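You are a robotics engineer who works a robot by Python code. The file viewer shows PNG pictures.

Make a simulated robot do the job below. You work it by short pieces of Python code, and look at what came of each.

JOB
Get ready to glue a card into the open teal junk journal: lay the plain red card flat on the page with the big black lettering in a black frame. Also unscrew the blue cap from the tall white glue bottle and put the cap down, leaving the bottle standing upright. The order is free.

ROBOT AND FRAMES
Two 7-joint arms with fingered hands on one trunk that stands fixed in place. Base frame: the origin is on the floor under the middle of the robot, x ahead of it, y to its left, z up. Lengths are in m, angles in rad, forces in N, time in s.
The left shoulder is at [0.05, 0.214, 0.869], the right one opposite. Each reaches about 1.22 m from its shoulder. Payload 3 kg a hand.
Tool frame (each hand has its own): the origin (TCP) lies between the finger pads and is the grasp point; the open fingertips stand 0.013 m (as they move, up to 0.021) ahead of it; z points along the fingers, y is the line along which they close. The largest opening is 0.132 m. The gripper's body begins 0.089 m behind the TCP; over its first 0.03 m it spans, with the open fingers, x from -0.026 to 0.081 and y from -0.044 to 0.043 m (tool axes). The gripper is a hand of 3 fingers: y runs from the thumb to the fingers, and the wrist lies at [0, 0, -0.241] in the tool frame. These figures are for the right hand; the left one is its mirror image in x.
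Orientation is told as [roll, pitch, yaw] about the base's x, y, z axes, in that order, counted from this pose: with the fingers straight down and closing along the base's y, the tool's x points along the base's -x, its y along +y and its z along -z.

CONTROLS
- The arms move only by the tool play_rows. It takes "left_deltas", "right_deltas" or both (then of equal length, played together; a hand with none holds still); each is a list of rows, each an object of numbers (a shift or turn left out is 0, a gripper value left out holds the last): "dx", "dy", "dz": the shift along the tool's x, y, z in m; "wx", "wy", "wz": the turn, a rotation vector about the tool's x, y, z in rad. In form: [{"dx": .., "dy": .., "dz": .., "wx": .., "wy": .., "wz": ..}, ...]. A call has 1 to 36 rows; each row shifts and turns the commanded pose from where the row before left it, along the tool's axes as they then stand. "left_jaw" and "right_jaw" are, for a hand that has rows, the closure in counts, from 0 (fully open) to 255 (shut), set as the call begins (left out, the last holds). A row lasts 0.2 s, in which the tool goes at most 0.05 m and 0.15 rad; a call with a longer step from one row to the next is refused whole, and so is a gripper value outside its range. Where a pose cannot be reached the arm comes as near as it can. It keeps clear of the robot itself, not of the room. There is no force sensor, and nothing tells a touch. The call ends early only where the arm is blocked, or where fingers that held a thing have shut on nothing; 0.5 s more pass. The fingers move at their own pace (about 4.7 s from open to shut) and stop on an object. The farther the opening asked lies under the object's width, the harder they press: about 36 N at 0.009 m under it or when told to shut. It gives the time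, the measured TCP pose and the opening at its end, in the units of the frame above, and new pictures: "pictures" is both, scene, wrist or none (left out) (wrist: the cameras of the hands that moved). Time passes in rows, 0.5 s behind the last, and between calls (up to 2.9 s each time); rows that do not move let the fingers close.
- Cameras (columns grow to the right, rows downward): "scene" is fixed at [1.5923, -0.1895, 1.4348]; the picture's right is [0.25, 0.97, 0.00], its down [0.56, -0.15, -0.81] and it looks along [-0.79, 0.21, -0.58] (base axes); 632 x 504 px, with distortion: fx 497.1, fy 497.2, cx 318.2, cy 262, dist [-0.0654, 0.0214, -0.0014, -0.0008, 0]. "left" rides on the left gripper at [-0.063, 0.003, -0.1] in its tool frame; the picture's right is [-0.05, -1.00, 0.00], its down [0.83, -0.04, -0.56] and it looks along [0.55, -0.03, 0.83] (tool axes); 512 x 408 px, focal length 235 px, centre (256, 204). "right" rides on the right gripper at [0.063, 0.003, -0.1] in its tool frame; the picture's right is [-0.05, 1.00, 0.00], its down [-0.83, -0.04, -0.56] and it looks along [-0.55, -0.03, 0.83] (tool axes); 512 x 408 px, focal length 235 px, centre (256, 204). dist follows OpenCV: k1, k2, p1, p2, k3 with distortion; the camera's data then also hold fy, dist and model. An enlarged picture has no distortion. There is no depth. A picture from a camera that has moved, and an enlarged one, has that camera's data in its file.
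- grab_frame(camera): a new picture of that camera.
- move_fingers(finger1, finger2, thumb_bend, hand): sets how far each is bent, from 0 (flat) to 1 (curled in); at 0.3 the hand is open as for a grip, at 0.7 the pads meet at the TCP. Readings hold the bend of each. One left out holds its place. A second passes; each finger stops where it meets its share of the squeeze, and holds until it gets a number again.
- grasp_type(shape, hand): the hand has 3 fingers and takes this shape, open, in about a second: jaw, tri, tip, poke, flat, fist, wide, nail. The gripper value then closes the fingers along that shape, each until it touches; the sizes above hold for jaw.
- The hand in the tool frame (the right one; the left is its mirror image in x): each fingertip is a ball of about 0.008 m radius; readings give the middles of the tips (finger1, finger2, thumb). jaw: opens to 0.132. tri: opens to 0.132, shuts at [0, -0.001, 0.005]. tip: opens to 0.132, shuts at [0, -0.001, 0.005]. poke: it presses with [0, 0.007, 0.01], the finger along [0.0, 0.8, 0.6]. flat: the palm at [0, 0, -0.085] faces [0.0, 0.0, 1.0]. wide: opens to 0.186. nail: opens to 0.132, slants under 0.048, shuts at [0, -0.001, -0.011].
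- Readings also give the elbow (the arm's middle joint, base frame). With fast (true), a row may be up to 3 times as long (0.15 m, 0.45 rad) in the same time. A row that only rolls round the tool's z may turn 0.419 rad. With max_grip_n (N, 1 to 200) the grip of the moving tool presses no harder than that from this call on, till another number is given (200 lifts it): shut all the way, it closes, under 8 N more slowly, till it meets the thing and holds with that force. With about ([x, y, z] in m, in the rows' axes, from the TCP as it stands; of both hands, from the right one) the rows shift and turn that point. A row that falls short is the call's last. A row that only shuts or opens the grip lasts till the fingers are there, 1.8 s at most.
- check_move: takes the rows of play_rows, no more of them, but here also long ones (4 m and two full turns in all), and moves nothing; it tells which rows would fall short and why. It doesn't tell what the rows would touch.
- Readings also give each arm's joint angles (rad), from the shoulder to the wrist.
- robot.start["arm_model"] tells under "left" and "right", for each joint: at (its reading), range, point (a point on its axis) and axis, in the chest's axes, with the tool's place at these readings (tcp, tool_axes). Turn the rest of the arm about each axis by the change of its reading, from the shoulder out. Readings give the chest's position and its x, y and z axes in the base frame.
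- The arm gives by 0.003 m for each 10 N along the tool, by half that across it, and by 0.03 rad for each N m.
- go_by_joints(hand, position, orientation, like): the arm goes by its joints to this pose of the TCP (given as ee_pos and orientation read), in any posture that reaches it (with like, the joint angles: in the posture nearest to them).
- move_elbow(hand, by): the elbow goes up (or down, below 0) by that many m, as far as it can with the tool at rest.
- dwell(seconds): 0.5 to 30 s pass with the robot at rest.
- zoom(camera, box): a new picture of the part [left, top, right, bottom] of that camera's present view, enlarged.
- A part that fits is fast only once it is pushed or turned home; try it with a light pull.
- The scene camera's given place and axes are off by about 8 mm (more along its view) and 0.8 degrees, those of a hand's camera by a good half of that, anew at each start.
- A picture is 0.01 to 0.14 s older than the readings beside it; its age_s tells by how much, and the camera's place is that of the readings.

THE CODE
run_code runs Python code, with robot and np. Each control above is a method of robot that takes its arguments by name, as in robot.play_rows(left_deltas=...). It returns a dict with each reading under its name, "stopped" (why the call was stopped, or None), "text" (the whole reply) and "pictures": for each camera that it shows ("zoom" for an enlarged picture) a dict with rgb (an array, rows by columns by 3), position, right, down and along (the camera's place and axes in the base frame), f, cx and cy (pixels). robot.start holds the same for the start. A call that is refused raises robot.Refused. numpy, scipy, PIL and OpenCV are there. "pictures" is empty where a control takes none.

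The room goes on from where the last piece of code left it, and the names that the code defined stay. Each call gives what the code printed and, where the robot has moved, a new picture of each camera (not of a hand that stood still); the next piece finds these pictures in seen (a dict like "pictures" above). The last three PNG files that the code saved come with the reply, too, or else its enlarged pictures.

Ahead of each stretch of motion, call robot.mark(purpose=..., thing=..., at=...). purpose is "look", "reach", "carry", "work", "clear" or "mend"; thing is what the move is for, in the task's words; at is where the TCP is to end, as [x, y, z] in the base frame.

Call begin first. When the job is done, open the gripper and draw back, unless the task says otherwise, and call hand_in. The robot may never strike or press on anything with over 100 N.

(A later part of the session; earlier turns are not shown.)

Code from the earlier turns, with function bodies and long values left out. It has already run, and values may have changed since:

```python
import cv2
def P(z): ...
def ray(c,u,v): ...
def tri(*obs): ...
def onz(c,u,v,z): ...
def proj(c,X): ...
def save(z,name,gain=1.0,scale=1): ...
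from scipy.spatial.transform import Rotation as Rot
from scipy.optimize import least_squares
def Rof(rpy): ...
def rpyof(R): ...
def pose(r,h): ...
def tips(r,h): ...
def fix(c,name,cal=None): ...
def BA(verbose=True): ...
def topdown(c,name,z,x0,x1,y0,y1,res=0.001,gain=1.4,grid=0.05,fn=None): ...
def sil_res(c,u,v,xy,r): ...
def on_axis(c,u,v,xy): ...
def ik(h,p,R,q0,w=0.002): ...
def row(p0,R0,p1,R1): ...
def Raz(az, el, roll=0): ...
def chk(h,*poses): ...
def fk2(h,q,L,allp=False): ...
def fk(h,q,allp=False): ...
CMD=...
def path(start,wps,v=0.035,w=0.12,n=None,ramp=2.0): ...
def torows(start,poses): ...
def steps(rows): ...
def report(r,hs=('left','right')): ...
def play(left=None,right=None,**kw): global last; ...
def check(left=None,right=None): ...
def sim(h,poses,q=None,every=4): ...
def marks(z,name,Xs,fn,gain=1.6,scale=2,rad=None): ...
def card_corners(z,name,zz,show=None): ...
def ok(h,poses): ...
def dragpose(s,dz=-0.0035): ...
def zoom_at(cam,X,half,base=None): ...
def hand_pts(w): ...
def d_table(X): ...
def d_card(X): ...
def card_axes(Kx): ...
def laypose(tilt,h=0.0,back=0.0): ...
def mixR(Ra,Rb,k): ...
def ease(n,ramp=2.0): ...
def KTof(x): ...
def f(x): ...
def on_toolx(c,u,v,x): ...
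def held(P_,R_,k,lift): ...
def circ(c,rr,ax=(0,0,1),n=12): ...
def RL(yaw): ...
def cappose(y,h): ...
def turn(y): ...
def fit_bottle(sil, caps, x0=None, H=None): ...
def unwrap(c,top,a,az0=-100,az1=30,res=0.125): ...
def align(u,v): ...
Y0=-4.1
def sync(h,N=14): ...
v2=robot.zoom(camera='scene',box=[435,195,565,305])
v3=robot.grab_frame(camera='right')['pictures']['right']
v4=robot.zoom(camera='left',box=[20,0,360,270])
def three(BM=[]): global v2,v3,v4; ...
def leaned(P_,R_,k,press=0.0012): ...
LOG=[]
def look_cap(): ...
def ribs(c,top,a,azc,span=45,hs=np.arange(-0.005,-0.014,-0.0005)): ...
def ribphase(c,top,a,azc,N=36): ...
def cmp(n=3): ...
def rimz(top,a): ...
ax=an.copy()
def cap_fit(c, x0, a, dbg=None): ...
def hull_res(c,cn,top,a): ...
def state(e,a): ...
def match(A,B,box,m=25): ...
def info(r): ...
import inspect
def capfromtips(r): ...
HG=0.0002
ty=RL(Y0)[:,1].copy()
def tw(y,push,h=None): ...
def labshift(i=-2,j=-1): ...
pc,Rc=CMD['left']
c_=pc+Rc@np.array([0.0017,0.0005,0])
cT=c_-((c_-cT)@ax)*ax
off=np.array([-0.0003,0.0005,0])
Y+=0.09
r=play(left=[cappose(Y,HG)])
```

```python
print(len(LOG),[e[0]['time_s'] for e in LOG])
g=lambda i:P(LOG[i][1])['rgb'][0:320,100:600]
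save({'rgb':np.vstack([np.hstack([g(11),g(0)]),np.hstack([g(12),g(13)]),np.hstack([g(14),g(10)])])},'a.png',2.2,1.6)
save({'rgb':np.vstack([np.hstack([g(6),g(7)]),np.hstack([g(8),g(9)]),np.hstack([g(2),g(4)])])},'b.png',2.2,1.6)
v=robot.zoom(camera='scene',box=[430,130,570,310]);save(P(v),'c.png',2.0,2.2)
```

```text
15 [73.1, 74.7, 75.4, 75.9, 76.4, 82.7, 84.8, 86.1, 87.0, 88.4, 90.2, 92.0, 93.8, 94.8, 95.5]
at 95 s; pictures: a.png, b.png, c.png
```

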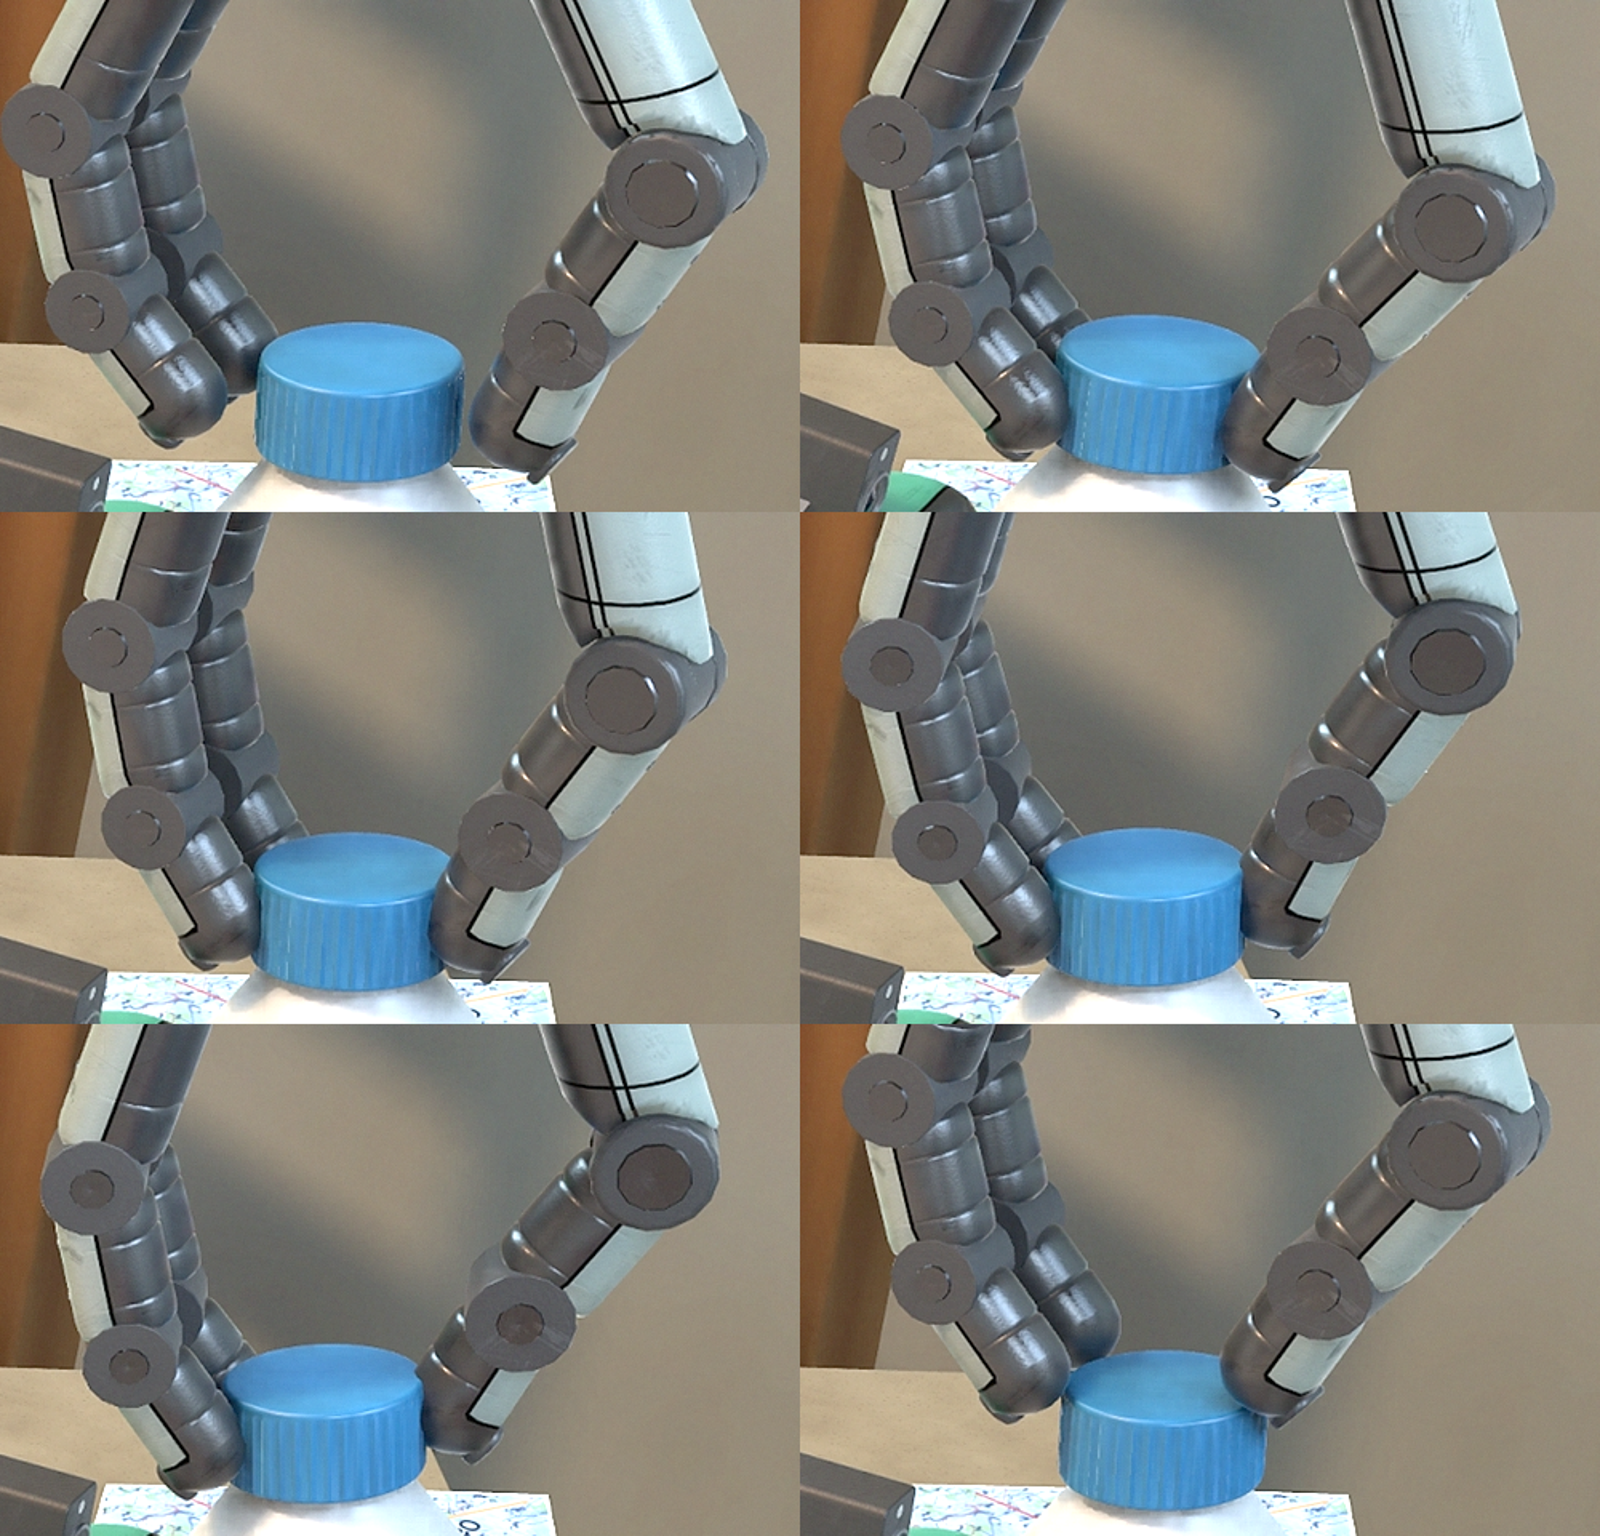

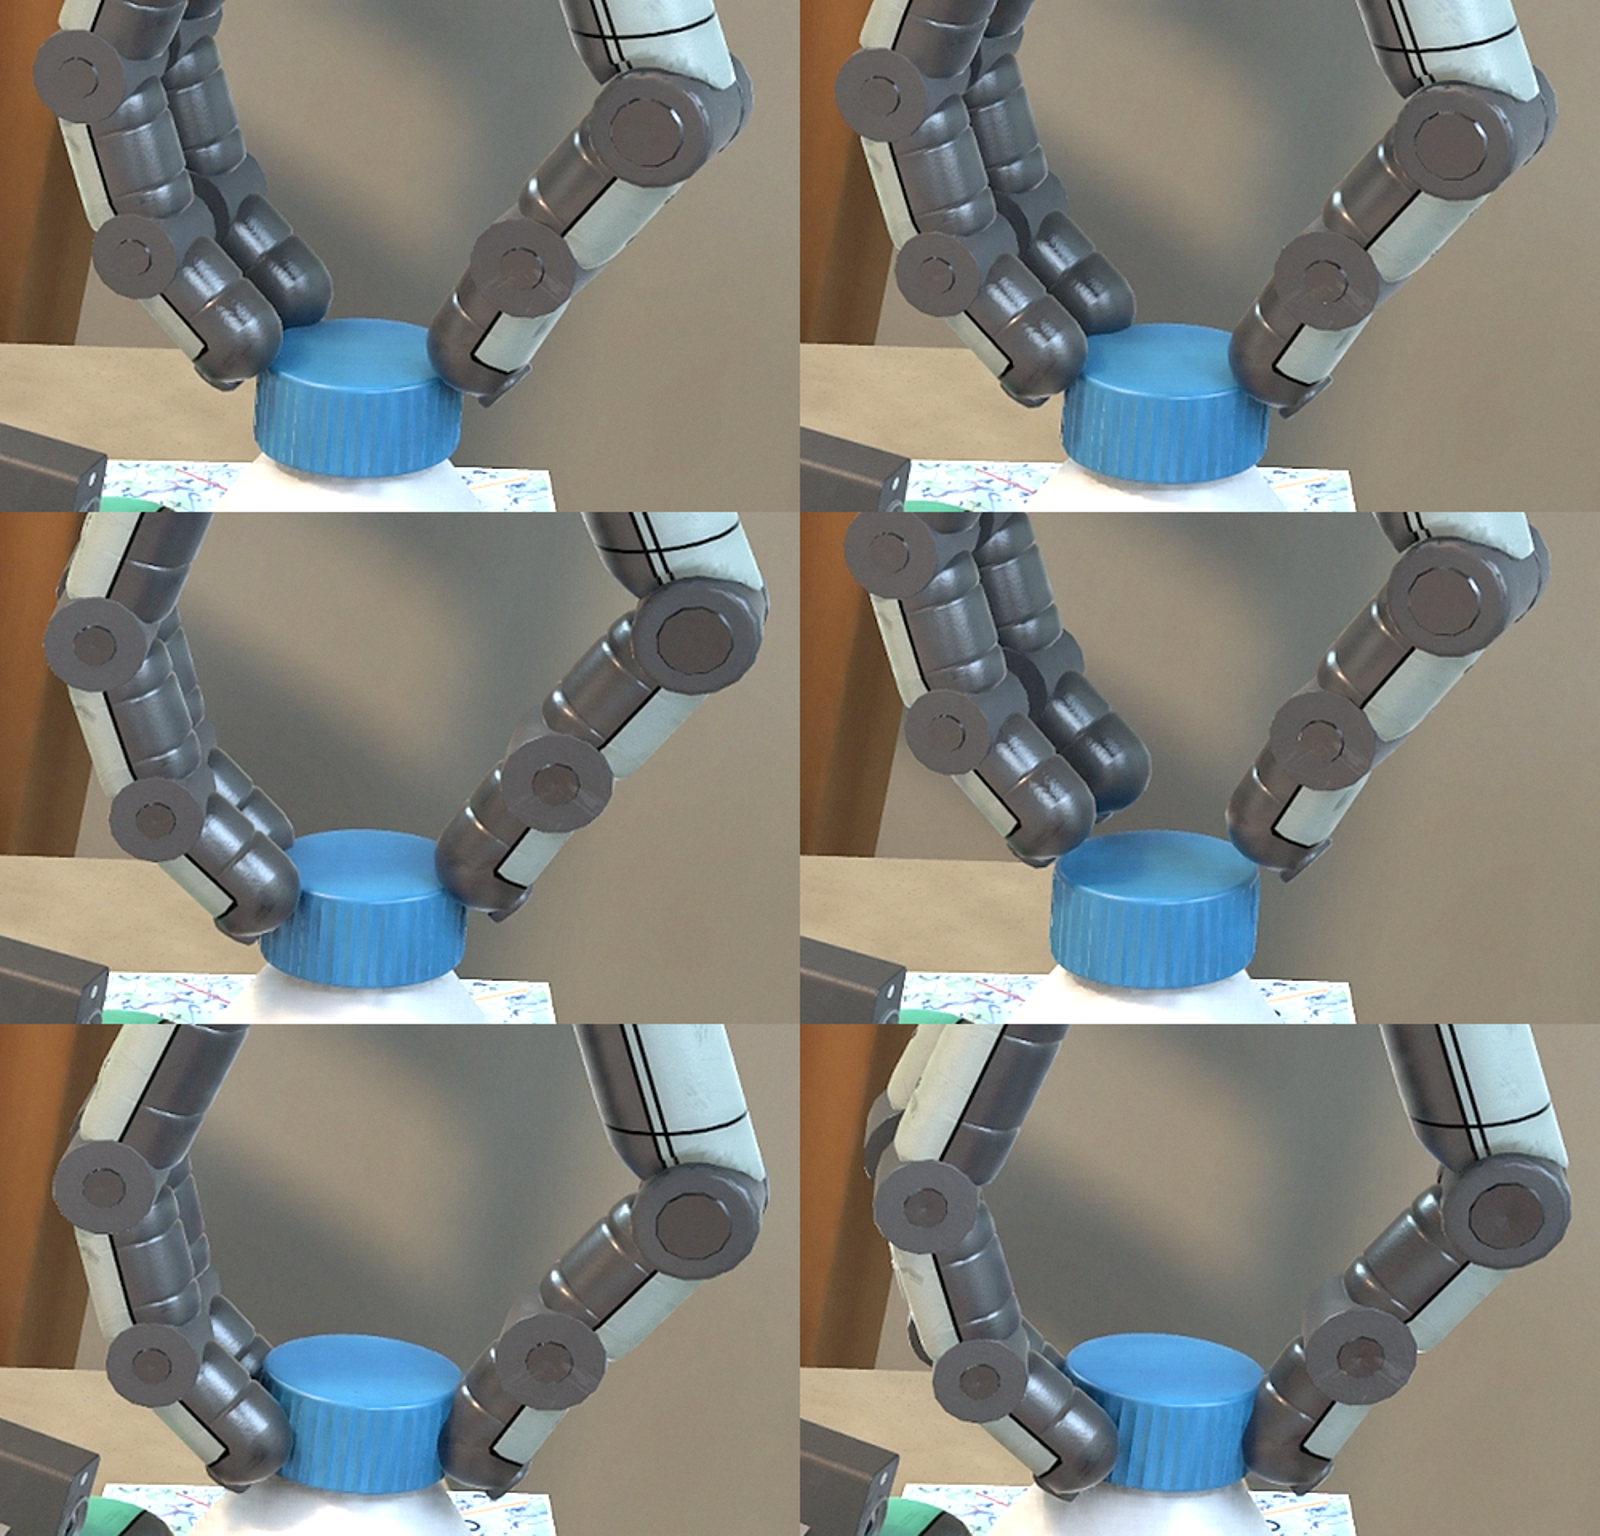

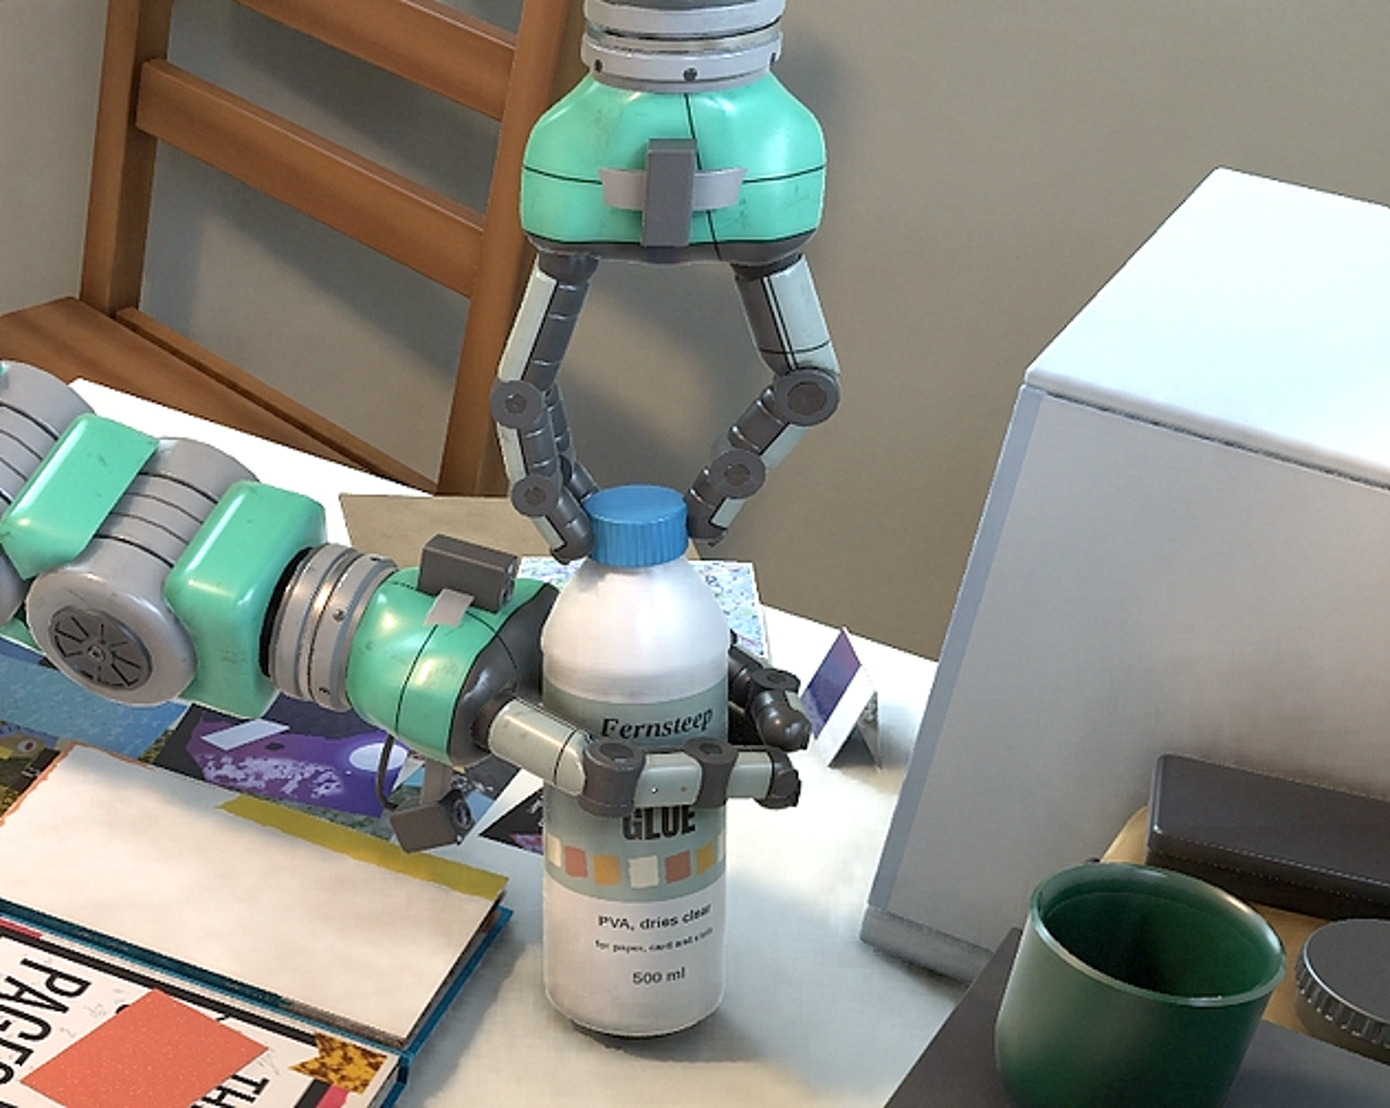

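```python
r=robot.move_fingers(finger1=0.85,finger2=0.85,thumb_bend=0.85,hand='left');last=r;report(r);info(r);print(r['text'][:300])
print('cap from tips',capfromtips(r))
look_cap();print(state(LOG[-1],ax)[:3]);labshift()
```

```text
t 96.5 stopped None
left pos [0.8222 0.3951 0.9382] err mm [ 0.6  2.8 -0.7] rot err [ 0.003 -0.002 -0.01 ] w 0.0252 bend [0.62, 0.6, 0.66]
  tips [[-0.0117, 0.0195, 0.0087], [0.0123, 0.0228, 0.0081], [-0.0005, -0.0185, 0.0061]] q [0.058, 0.367, 0.103, 0.086, -0.117, 0.508, -2.416] elbow [0.5347, 0.3117, 1.2477]
right pos [0.876  0.4293 0.8591] err mm [ 0.3 -0.5  2.1] rot err [0.004 0.001 0.011] w 0.0141 bend [0.73, 0.74, 0.66]
  tips [[0.0119, 0.0019, 0.0012], [-0.0117, 0.0014, -0.0014], [-0.0002, -0.0089, -0.0008]] q [-0.257, 0.583, -0.276, 0.073, 0.288, -0.171, -1.963] elbow [0.4926, 0.0862, 0.9429]
TCP over cap -0.0007 axial N -3.0 err tool [-1.1 -2.5  0.9] twist Nm 0.35 tilt [0.003 0.001 0.011]
time_s: 96.5
left_ee_pos: [0.8222, 0.3951, 0.9382]
left_orientation: [-0.14, 0.094, 2.546]
left_gripper_width: 0.0252
left_shape: fingers
left_bend: [0.62, 0.6, 0.66]
left_fingertips: [[-0.0117, 0.0195, 0.0087], [0.0123, 0.0228, 0.0081], [-0.0005, -0.0185, 0.0061]]
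left_joint angles: [0.058, 0.367, 
cap from tips [ 2.7  3.4 21.6]
(array([0.8242, 0.3887, 0.9394]), np.float64(4.563004650794516), array([ 0.0042,  0.0042, -0.0027]))
label [2.3 1.2] sil [2.9 0.4] [ 0.2 -0.1]
at 96 s; pictures: scene, b.png, c.png
```

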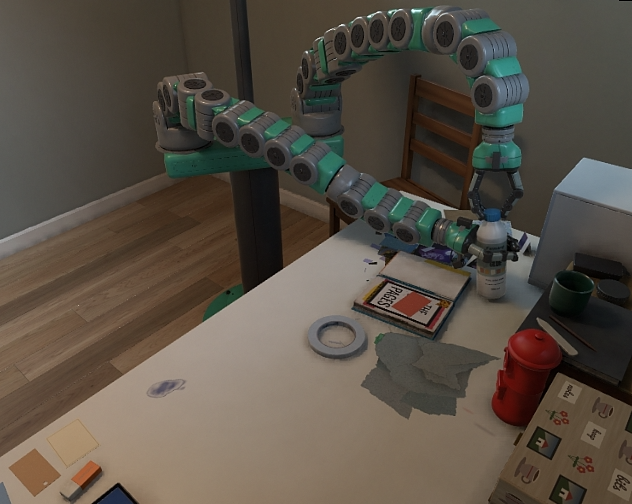

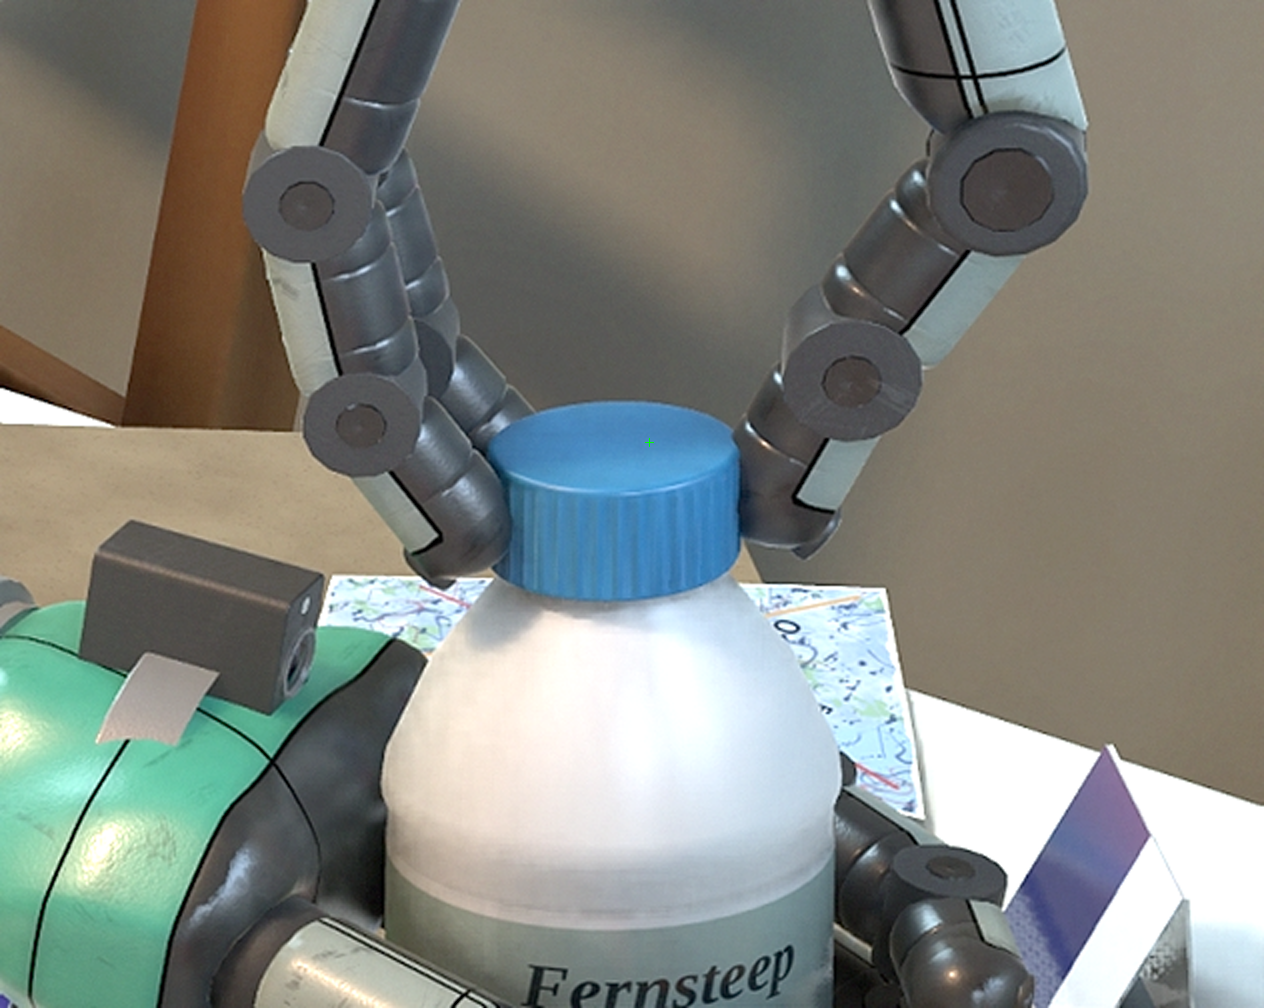

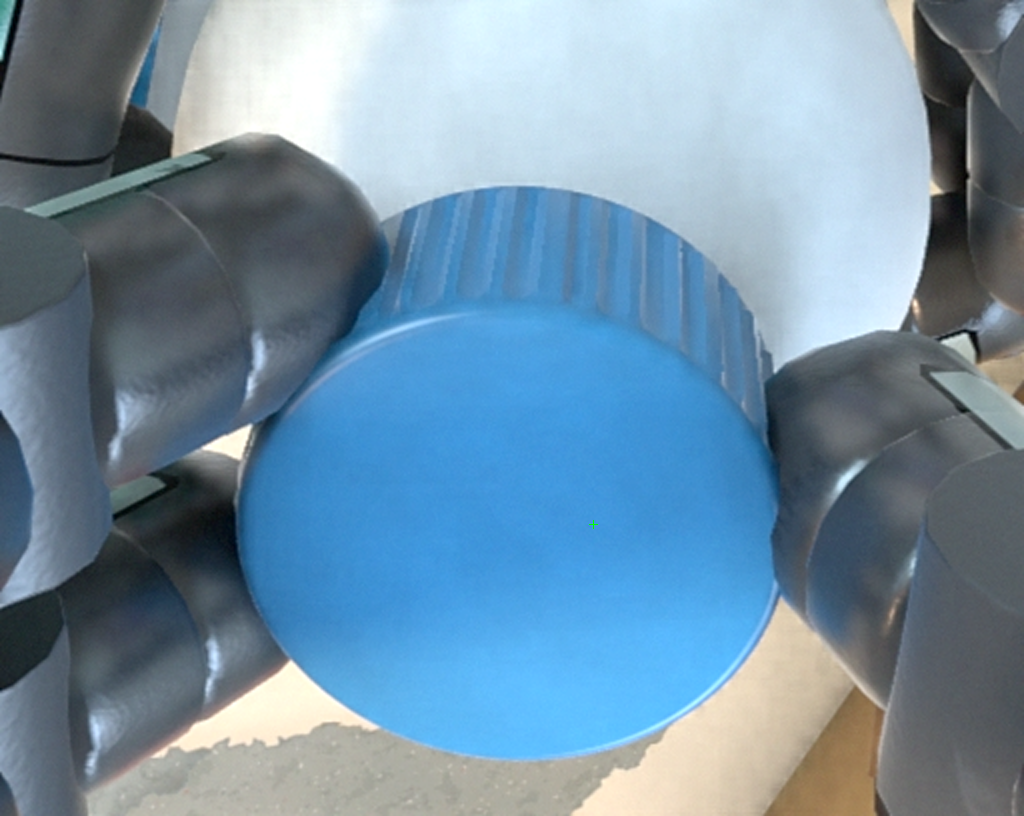

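```python
g=lambda i:P(LOG[i][2])['rgb']
save({'rgb':np.vstack([np.hstack([g(6),g(7),g(8)]),np.hstack([g(9),g(10),g(11)]),np.hstack([g(0),g(2),g(4)])])},'a.png',2.0,1.0)
def snap():
    d=dict(r=last,cmd={h:CMD[h] for h in CMD})
    d['L']=robot.grab_frame(camera='left')['pictures']['left'];d['R']=robot.grab_frame(camera='right')['pictures']['right']
    d['S1']=P(robot.zoom(camera='scene',box=[450,125,555,209]));d['S2']=P(robot.zoom(camera='scene',box=[425,205,550,305]))
    return d
SN=[snap()]
save({'rgb':np.hstack([SN[0]['S1']['rgb'],SN[0]['S2']['rgb']])},'b.png',2.0,1.2)
```

```text
at 96 s; pictures: a.png, b.png
```

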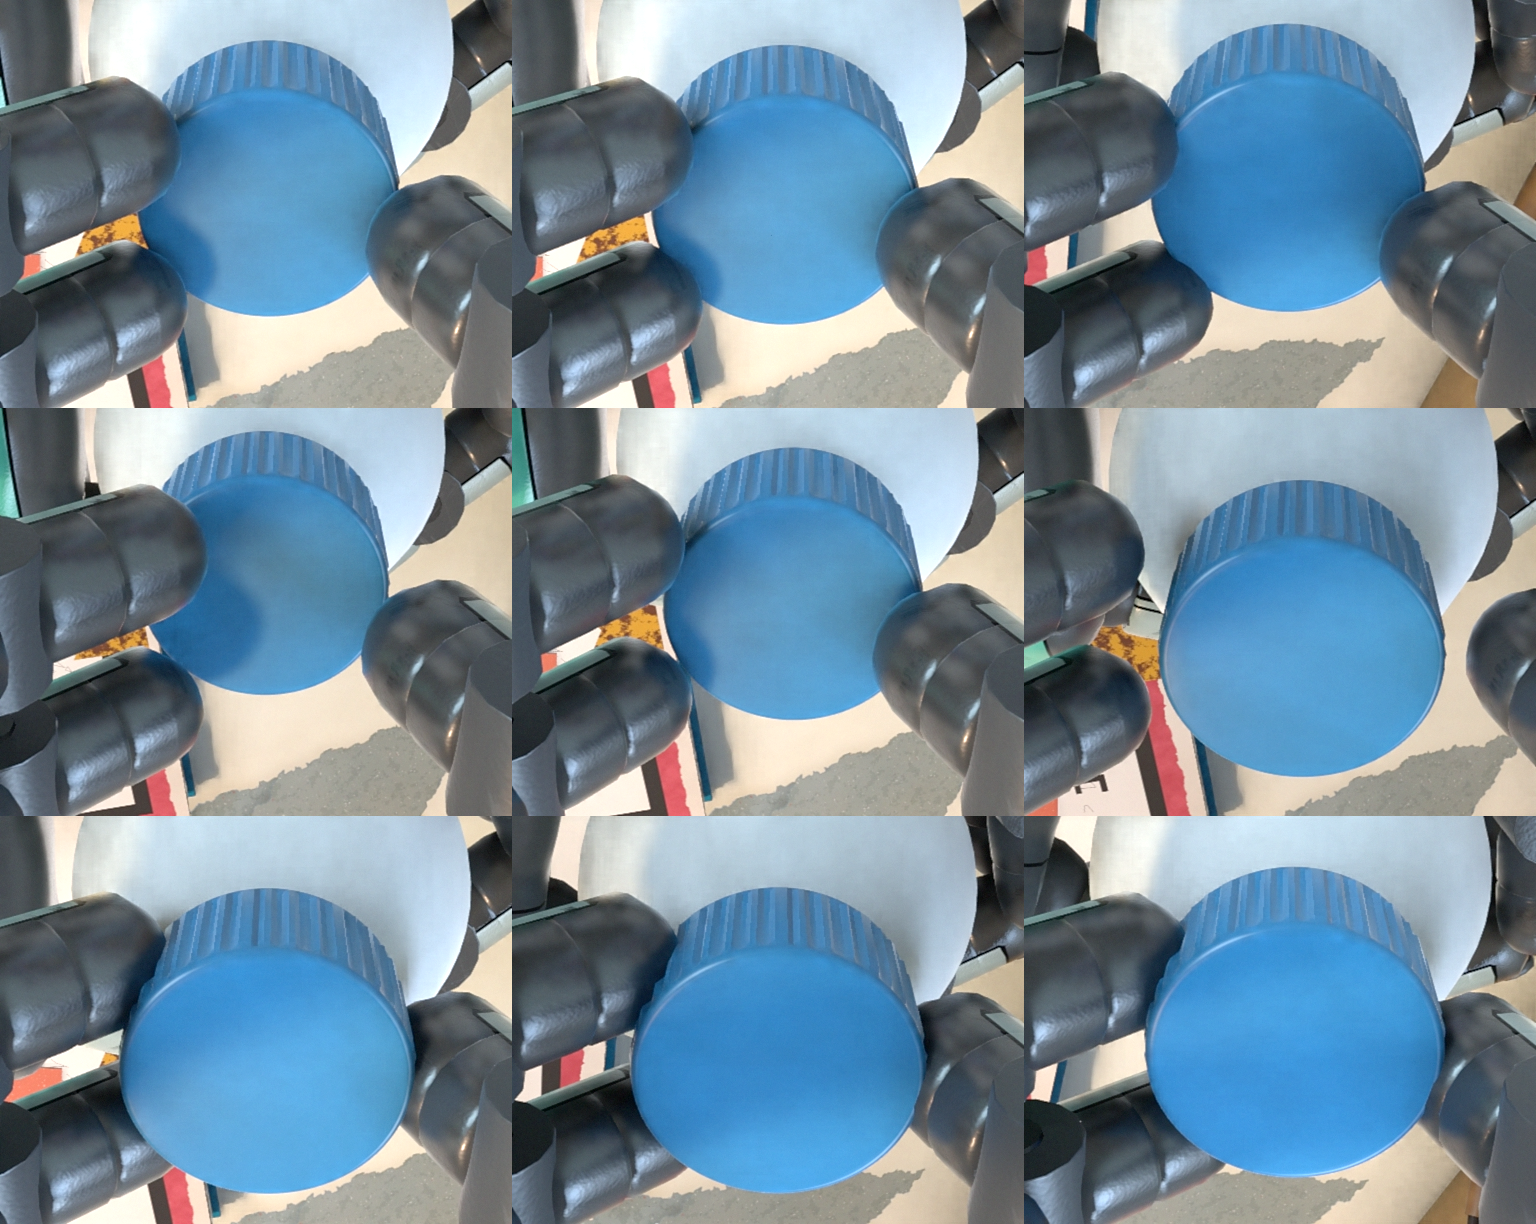

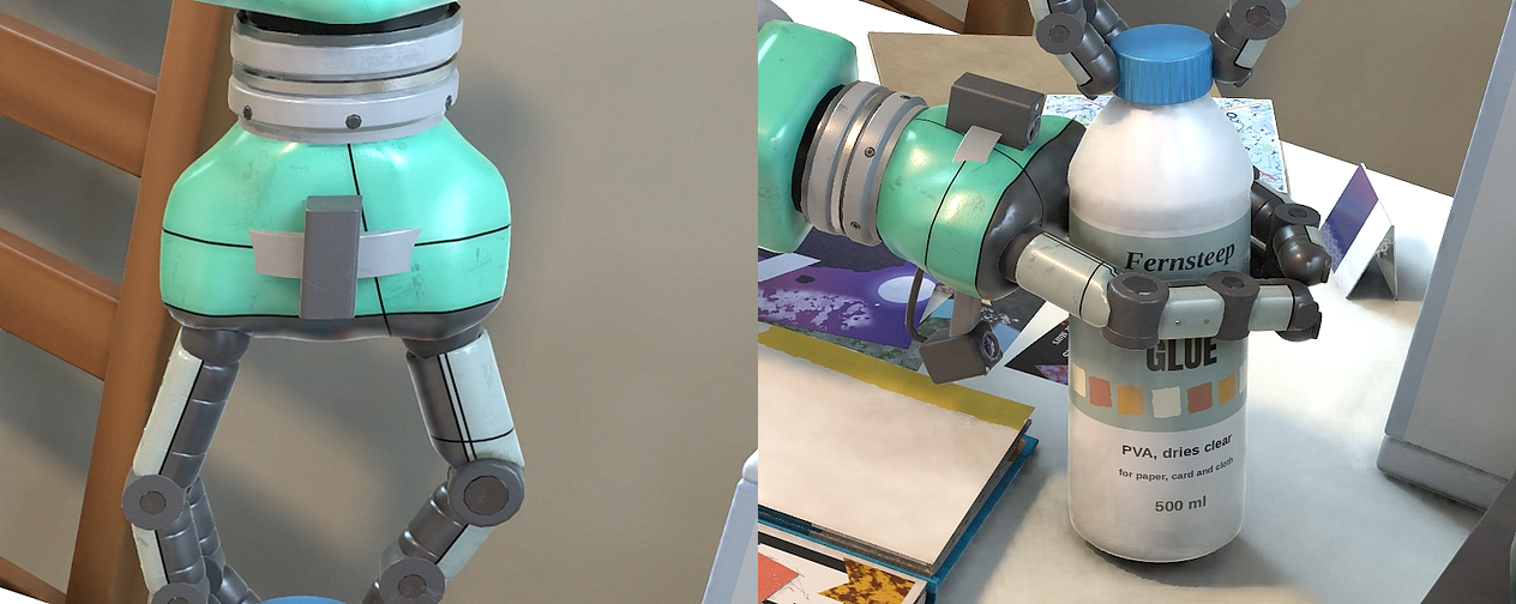

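```python
robot.mark(purpose='mend',thing='blue cap',at=[float(x) for x in cappose(-2.65,0.012)[0]])
r=play(left=[CMD['left']],left_jaw=178);report(r,['right']);info(r)
SN.append(snap());three([cT])
def flow(A,B,mask,n=400):
    a=cv2.cvtColor(A,cv2.COLOR_RGB2GRAY);b=cv2.cvtColor(B,cv2.COLOR_RGB2GRAY)
    a=cv2.GaussianBlur(cv2.convertScaleAbs(a,alpha=110/a[mask>0].mean()),(0,0),0.8);b=cv2.GaussianBlur(cv2.convertScaleAbs(b,alpha=110/b[mask>0].mean()),(0,0),0.8)
    p=cv2.goodFeaturesToTrack(a,n,0.03,5,mask=mask);q,st,e=cv2.calcOpticalFlowPyrLK(a,b,p,None,winSize=(13,13),maxLevel=3)
    p2,st2,e=cv2.calcOpticalFlowPyrLK(b,a,q,None,winSize=(13,13),maxLevel=3);ok=(st[:,0]>0)&(np.linalg.norm(p-p2,axis=2)[:,0]<0.2)
    return p[ok,0]+.5,q[ok,0]+.5
m=np.zeros((504,632),np.uint8);m[5:270,150:410]=1
p,q=flow(SN[0]['S1']['rgb'],SN[1]['S1']['rgb'],m);print(len(p),'left hand shift px',np.median(q-p,0),(q-p).std(0))
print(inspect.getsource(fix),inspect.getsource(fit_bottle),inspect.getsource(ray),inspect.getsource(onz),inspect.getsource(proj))
```

```text
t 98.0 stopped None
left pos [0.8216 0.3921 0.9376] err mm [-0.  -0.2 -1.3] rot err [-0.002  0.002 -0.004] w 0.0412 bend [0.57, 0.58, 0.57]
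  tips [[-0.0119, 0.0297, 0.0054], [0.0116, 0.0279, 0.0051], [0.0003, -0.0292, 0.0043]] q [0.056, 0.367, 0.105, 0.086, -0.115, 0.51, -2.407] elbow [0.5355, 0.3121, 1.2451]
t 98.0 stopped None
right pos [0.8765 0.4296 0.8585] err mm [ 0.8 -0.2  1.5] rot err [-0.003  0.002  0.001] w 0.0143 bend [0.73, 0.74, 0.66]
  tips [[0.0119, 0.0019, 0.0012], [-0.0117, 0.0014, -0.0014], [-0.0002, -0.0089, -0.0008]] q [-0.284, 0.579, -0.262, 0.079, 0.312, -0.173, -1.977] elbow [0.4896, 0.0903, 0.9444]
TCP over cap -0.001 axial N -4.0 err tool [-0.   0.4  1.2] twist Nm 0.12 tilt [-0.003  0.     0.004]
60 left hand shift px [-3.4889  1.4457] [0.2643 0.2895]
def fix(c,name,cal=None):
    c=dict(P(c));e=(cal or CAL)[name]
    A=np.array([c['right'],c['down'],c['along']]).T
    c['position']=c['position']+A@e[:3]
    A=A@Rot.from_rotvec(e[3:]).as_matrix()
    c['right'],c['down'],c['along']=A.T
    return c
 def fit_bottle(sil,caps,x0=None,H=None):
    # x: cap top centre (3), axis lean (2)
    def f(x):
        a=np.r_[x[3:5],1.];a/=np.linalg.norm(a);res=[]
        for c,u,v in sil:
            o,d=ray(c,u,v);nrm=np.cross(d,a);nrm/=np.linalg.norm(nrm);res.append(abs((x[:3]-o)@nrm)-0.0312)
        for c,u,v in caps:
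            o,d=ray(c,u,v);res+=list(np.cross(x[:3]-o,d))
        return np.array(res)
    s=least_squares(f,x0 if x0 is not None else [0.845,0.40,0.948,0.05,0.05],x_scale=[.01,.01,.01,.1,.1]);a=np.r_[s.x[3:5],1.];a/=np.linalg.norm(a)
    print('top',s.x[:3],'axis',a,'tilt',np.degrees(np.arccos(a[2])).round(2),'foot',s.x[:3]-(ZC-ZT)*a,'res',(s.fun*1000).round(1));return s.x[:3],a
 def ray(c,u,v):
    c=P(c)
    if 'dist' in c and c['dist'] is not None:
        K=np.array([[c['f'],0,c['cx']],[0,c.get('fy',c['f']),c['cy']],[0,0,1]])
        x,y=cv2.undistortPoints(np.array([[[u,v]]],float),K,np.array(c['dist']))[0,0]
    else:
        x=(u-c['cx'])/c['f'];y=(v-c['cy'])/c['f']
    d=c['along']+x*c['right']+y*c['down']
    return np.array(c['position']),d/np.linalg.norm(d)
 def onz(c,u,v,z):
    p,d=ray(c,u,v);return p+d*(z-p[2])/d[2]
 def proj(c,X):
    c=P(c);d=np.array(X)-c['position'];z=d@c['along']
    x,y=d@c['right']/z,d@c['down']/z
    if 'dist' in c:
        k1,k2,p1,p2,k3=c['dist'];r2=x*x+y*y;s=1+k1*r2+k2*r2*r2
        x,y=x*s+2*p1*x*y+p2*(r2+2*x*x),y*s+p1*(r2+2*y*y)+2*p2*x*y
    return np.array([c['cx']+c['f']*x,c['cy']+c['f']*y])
at 98 s; pictures: scene, right, left, b.png, c.png, a.png
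```

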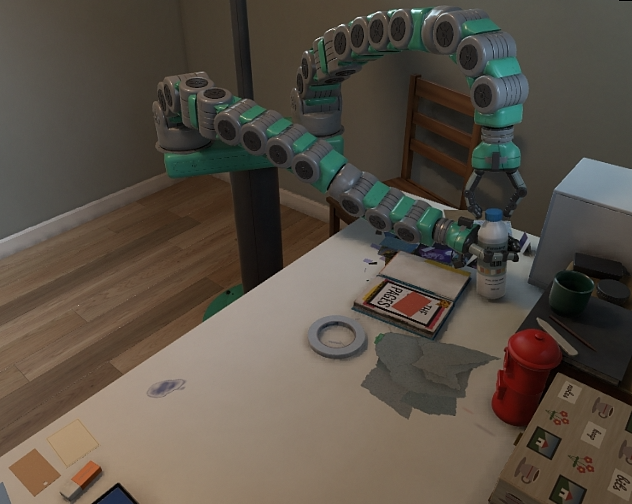

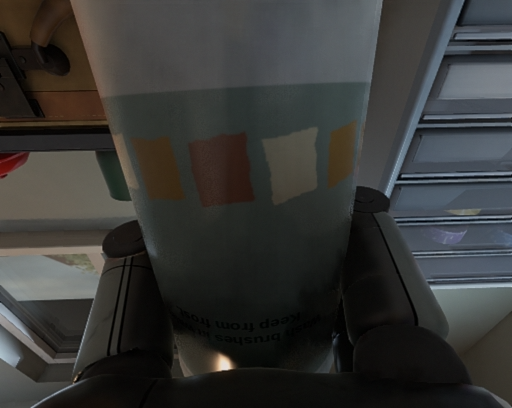

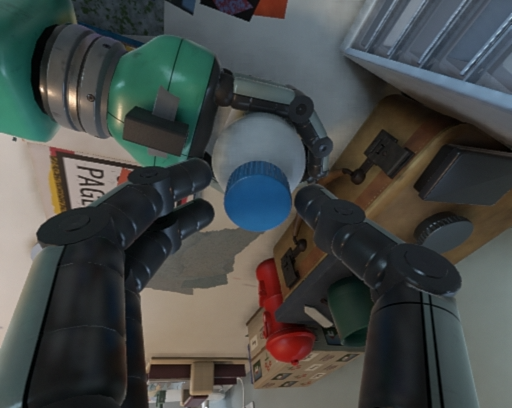

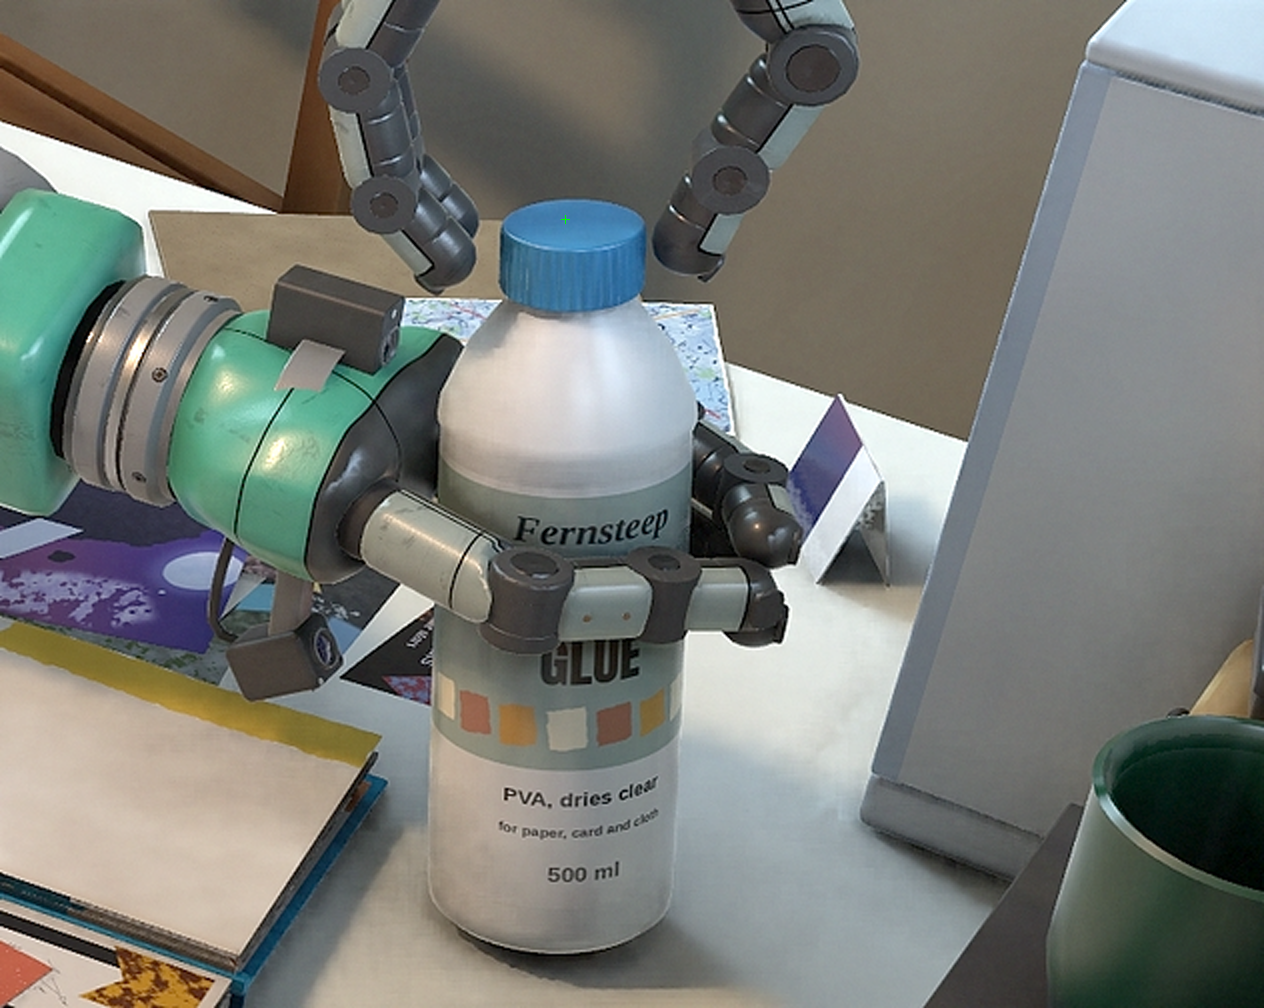

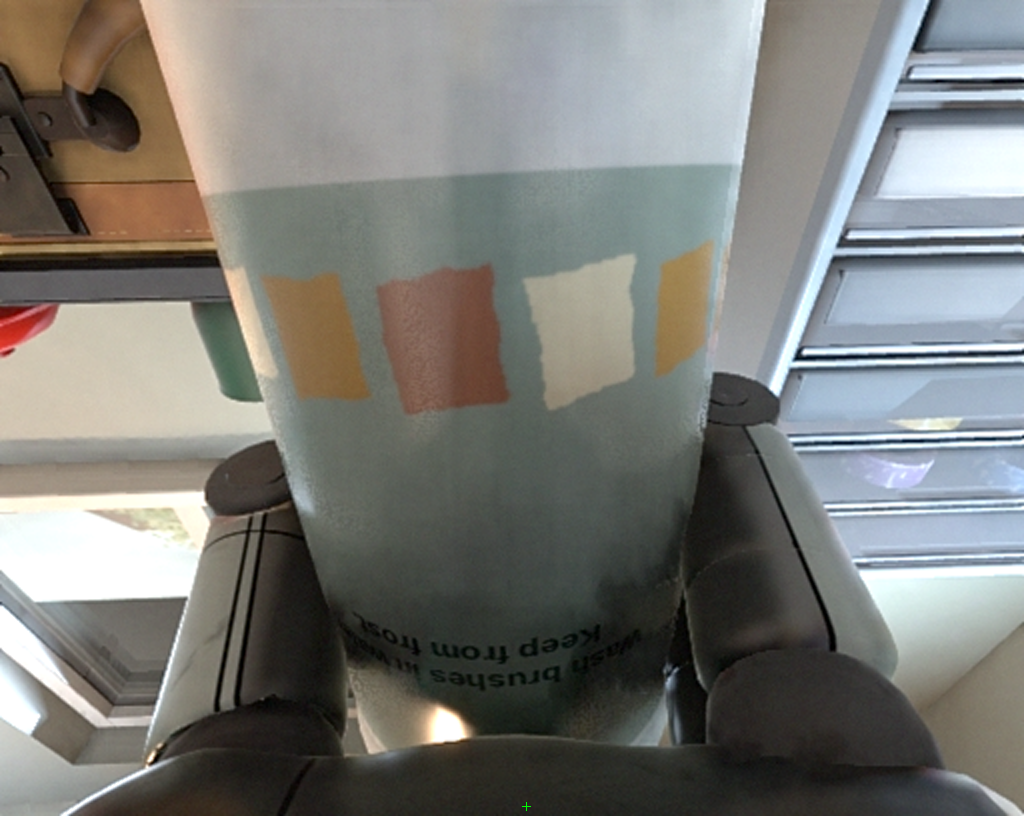

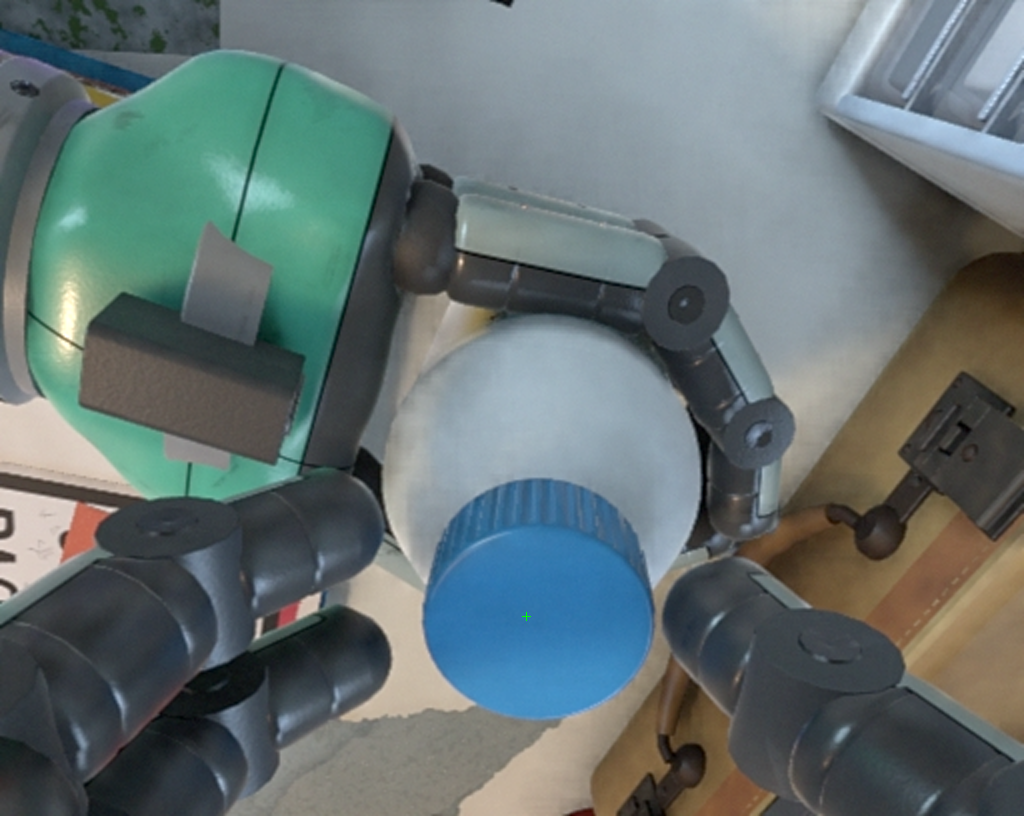

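```python
def wrenchL(S0,S1,mask):
    # S0 loaded, S1 free, same commanded pose
    c=fix(S1['L'],'left');p0,R0=pose(S1['r'],'left')
    p,q=flow(S1['L']['rgb'],S0['L']['rgb'],mask);X=np.array([onz(c,u,v,0.745) for u,v in p])
    m=np.zeros((504,632),np.uint8);m[5:270,150:410]=1
    ps,qs=flow(S1['S1']['rgb'],S0['S1']['rgb'],m);cs=fix(S1['S1'],'scene')
    Xs=[]
    for u,v in ps:
        o,d=ray(cs,u,v);n=R0[:,0]*np.sign(R0[:,0]@(o-p0));Xs.append(o+d*((p0+0.027*n-o)@n)/(d@n))
    Xs=np.array(Xs)
    def f(x):
        Q=Rot.from_rotvec(R0@x[3:]).as_matrix();t=R0@x[:3]
        Xl=(X-p0-t)@Q+p0
        return np.r_[(proj(c,Xl).T-q).ravel(),(proj(cs,(Xs-p0)@Q.T+p0+t).T-qs).ravel()]
    s=least_squares(f,np.zeros(6),loss='cauchy',f_scale=0.15,x_scale=0.001);J=s.jac;sd=np.sqrt(np.diag(np.linalg.inv(J.T@J)))*0.15
    K=np.array([1/0.00015,1/0.00015,1/0.0003,1/0.03,1/0.03,1/0.03])
    print(len(p),len(ps),'force on hand, tool axes',(s.x*K).round(2),'sd',(sd*K).round(2),'res',np.median(np.abs(s.fun)))
mk=np.zeros((408,512),np.uint8);mk[0:28,90:255]=1;mk[150:205,50:100]=1;mk[240:295,160:262]=1;mk[240:270,30:38]=1
wrenchL(SN[0],SN[1],mk)
# right hand: rotation from far features
c=fix(SN[1]['R'],'right');mk=np.zeros((408,512),np.uint8);mk[0:125,0:65]=1;mk[130:330,0:80]=1;mk[20:285,420:512]=1
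p,q=flow(SN[1]['R']['rgb'],SN[0]['R']['rgb'],mk)
far=(p[:,1]>225)&(p[:,0]<90);print('right cam far shift',np.median((q-p)[far],0),far.sum())
d0=np.array([ray(c,*a)[1] for a in p[far]]);d1=np.array([ray(c,*a)[1] for a in q[far]]);print('right yaw',np.median(np.arctan2(d0[:,1],d0[:,0])-np.arctan2(d1[:,1],d1[:,0])))
cS=fix(v2,'scene');cR=fix(v3,'right');cL=fix(v4,'left')
sil=[(cS,u/2,v/2) for u,v in ((439,470),(434,680),(431,780),(427,880))]+[(cS,u/2,v/2) for u,v in ((693,490),(684,680),(679,780),(674,890))]+[(cR,u/2,v/2) for u,v in ((143,10),(203,195),(268,400),(765,10),(741,167),(714,360))]
top,a=fit_bottle(sil,[(cS,572/2,222/2),(cL,538/2,617/2)])
pr_,Rr_=pose(last,'right')
for xx in (-0.028,0,0.028):
    s_=(xx-(Rr_.T@(top-pr_))[0])/(Rr_.T@a)[0];print('bottle axis in right tool',(Rr_.T@(top+s_*a-pr_)).round(4),'below top',s_.round(3))
```

```text
38 64 force on hand, tool axes [ -5.18 -12.05  -0.53   0.12   0.05   0.26] sd [0.94 0.17 0.26 0.   0.02 0.01] res 0.11871858621395859
right cam far shift [-1.592   1.3327] 6
right yaw 0.006139174976087236
top [0.8227 0.3934 0.9383] axis [-0.1751 -0.0721  0.9819] tilt 10.92 foot [0.8572 0.4076 0.7453] res [-0.3 -0.1  0.2  0.7 -0.1 -0.  -0.   0.1 -0.1 -0.4 -0.8  0.  -0.3 -0.5 -0.1  0.   0.3 -0.1  0.1 -0.1]
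bottle axis in right tool [-0.028  -0.0004 -0.054 ] below top -0.054
bottle axis in right tool [-0.     -0.0005 -0.0496] below top -0.083
bottle axis in right tool [ 0.028  -0.0006 -0.0452] below top -0.111
at 98 s; pictures: none, as the robot has not moved
```

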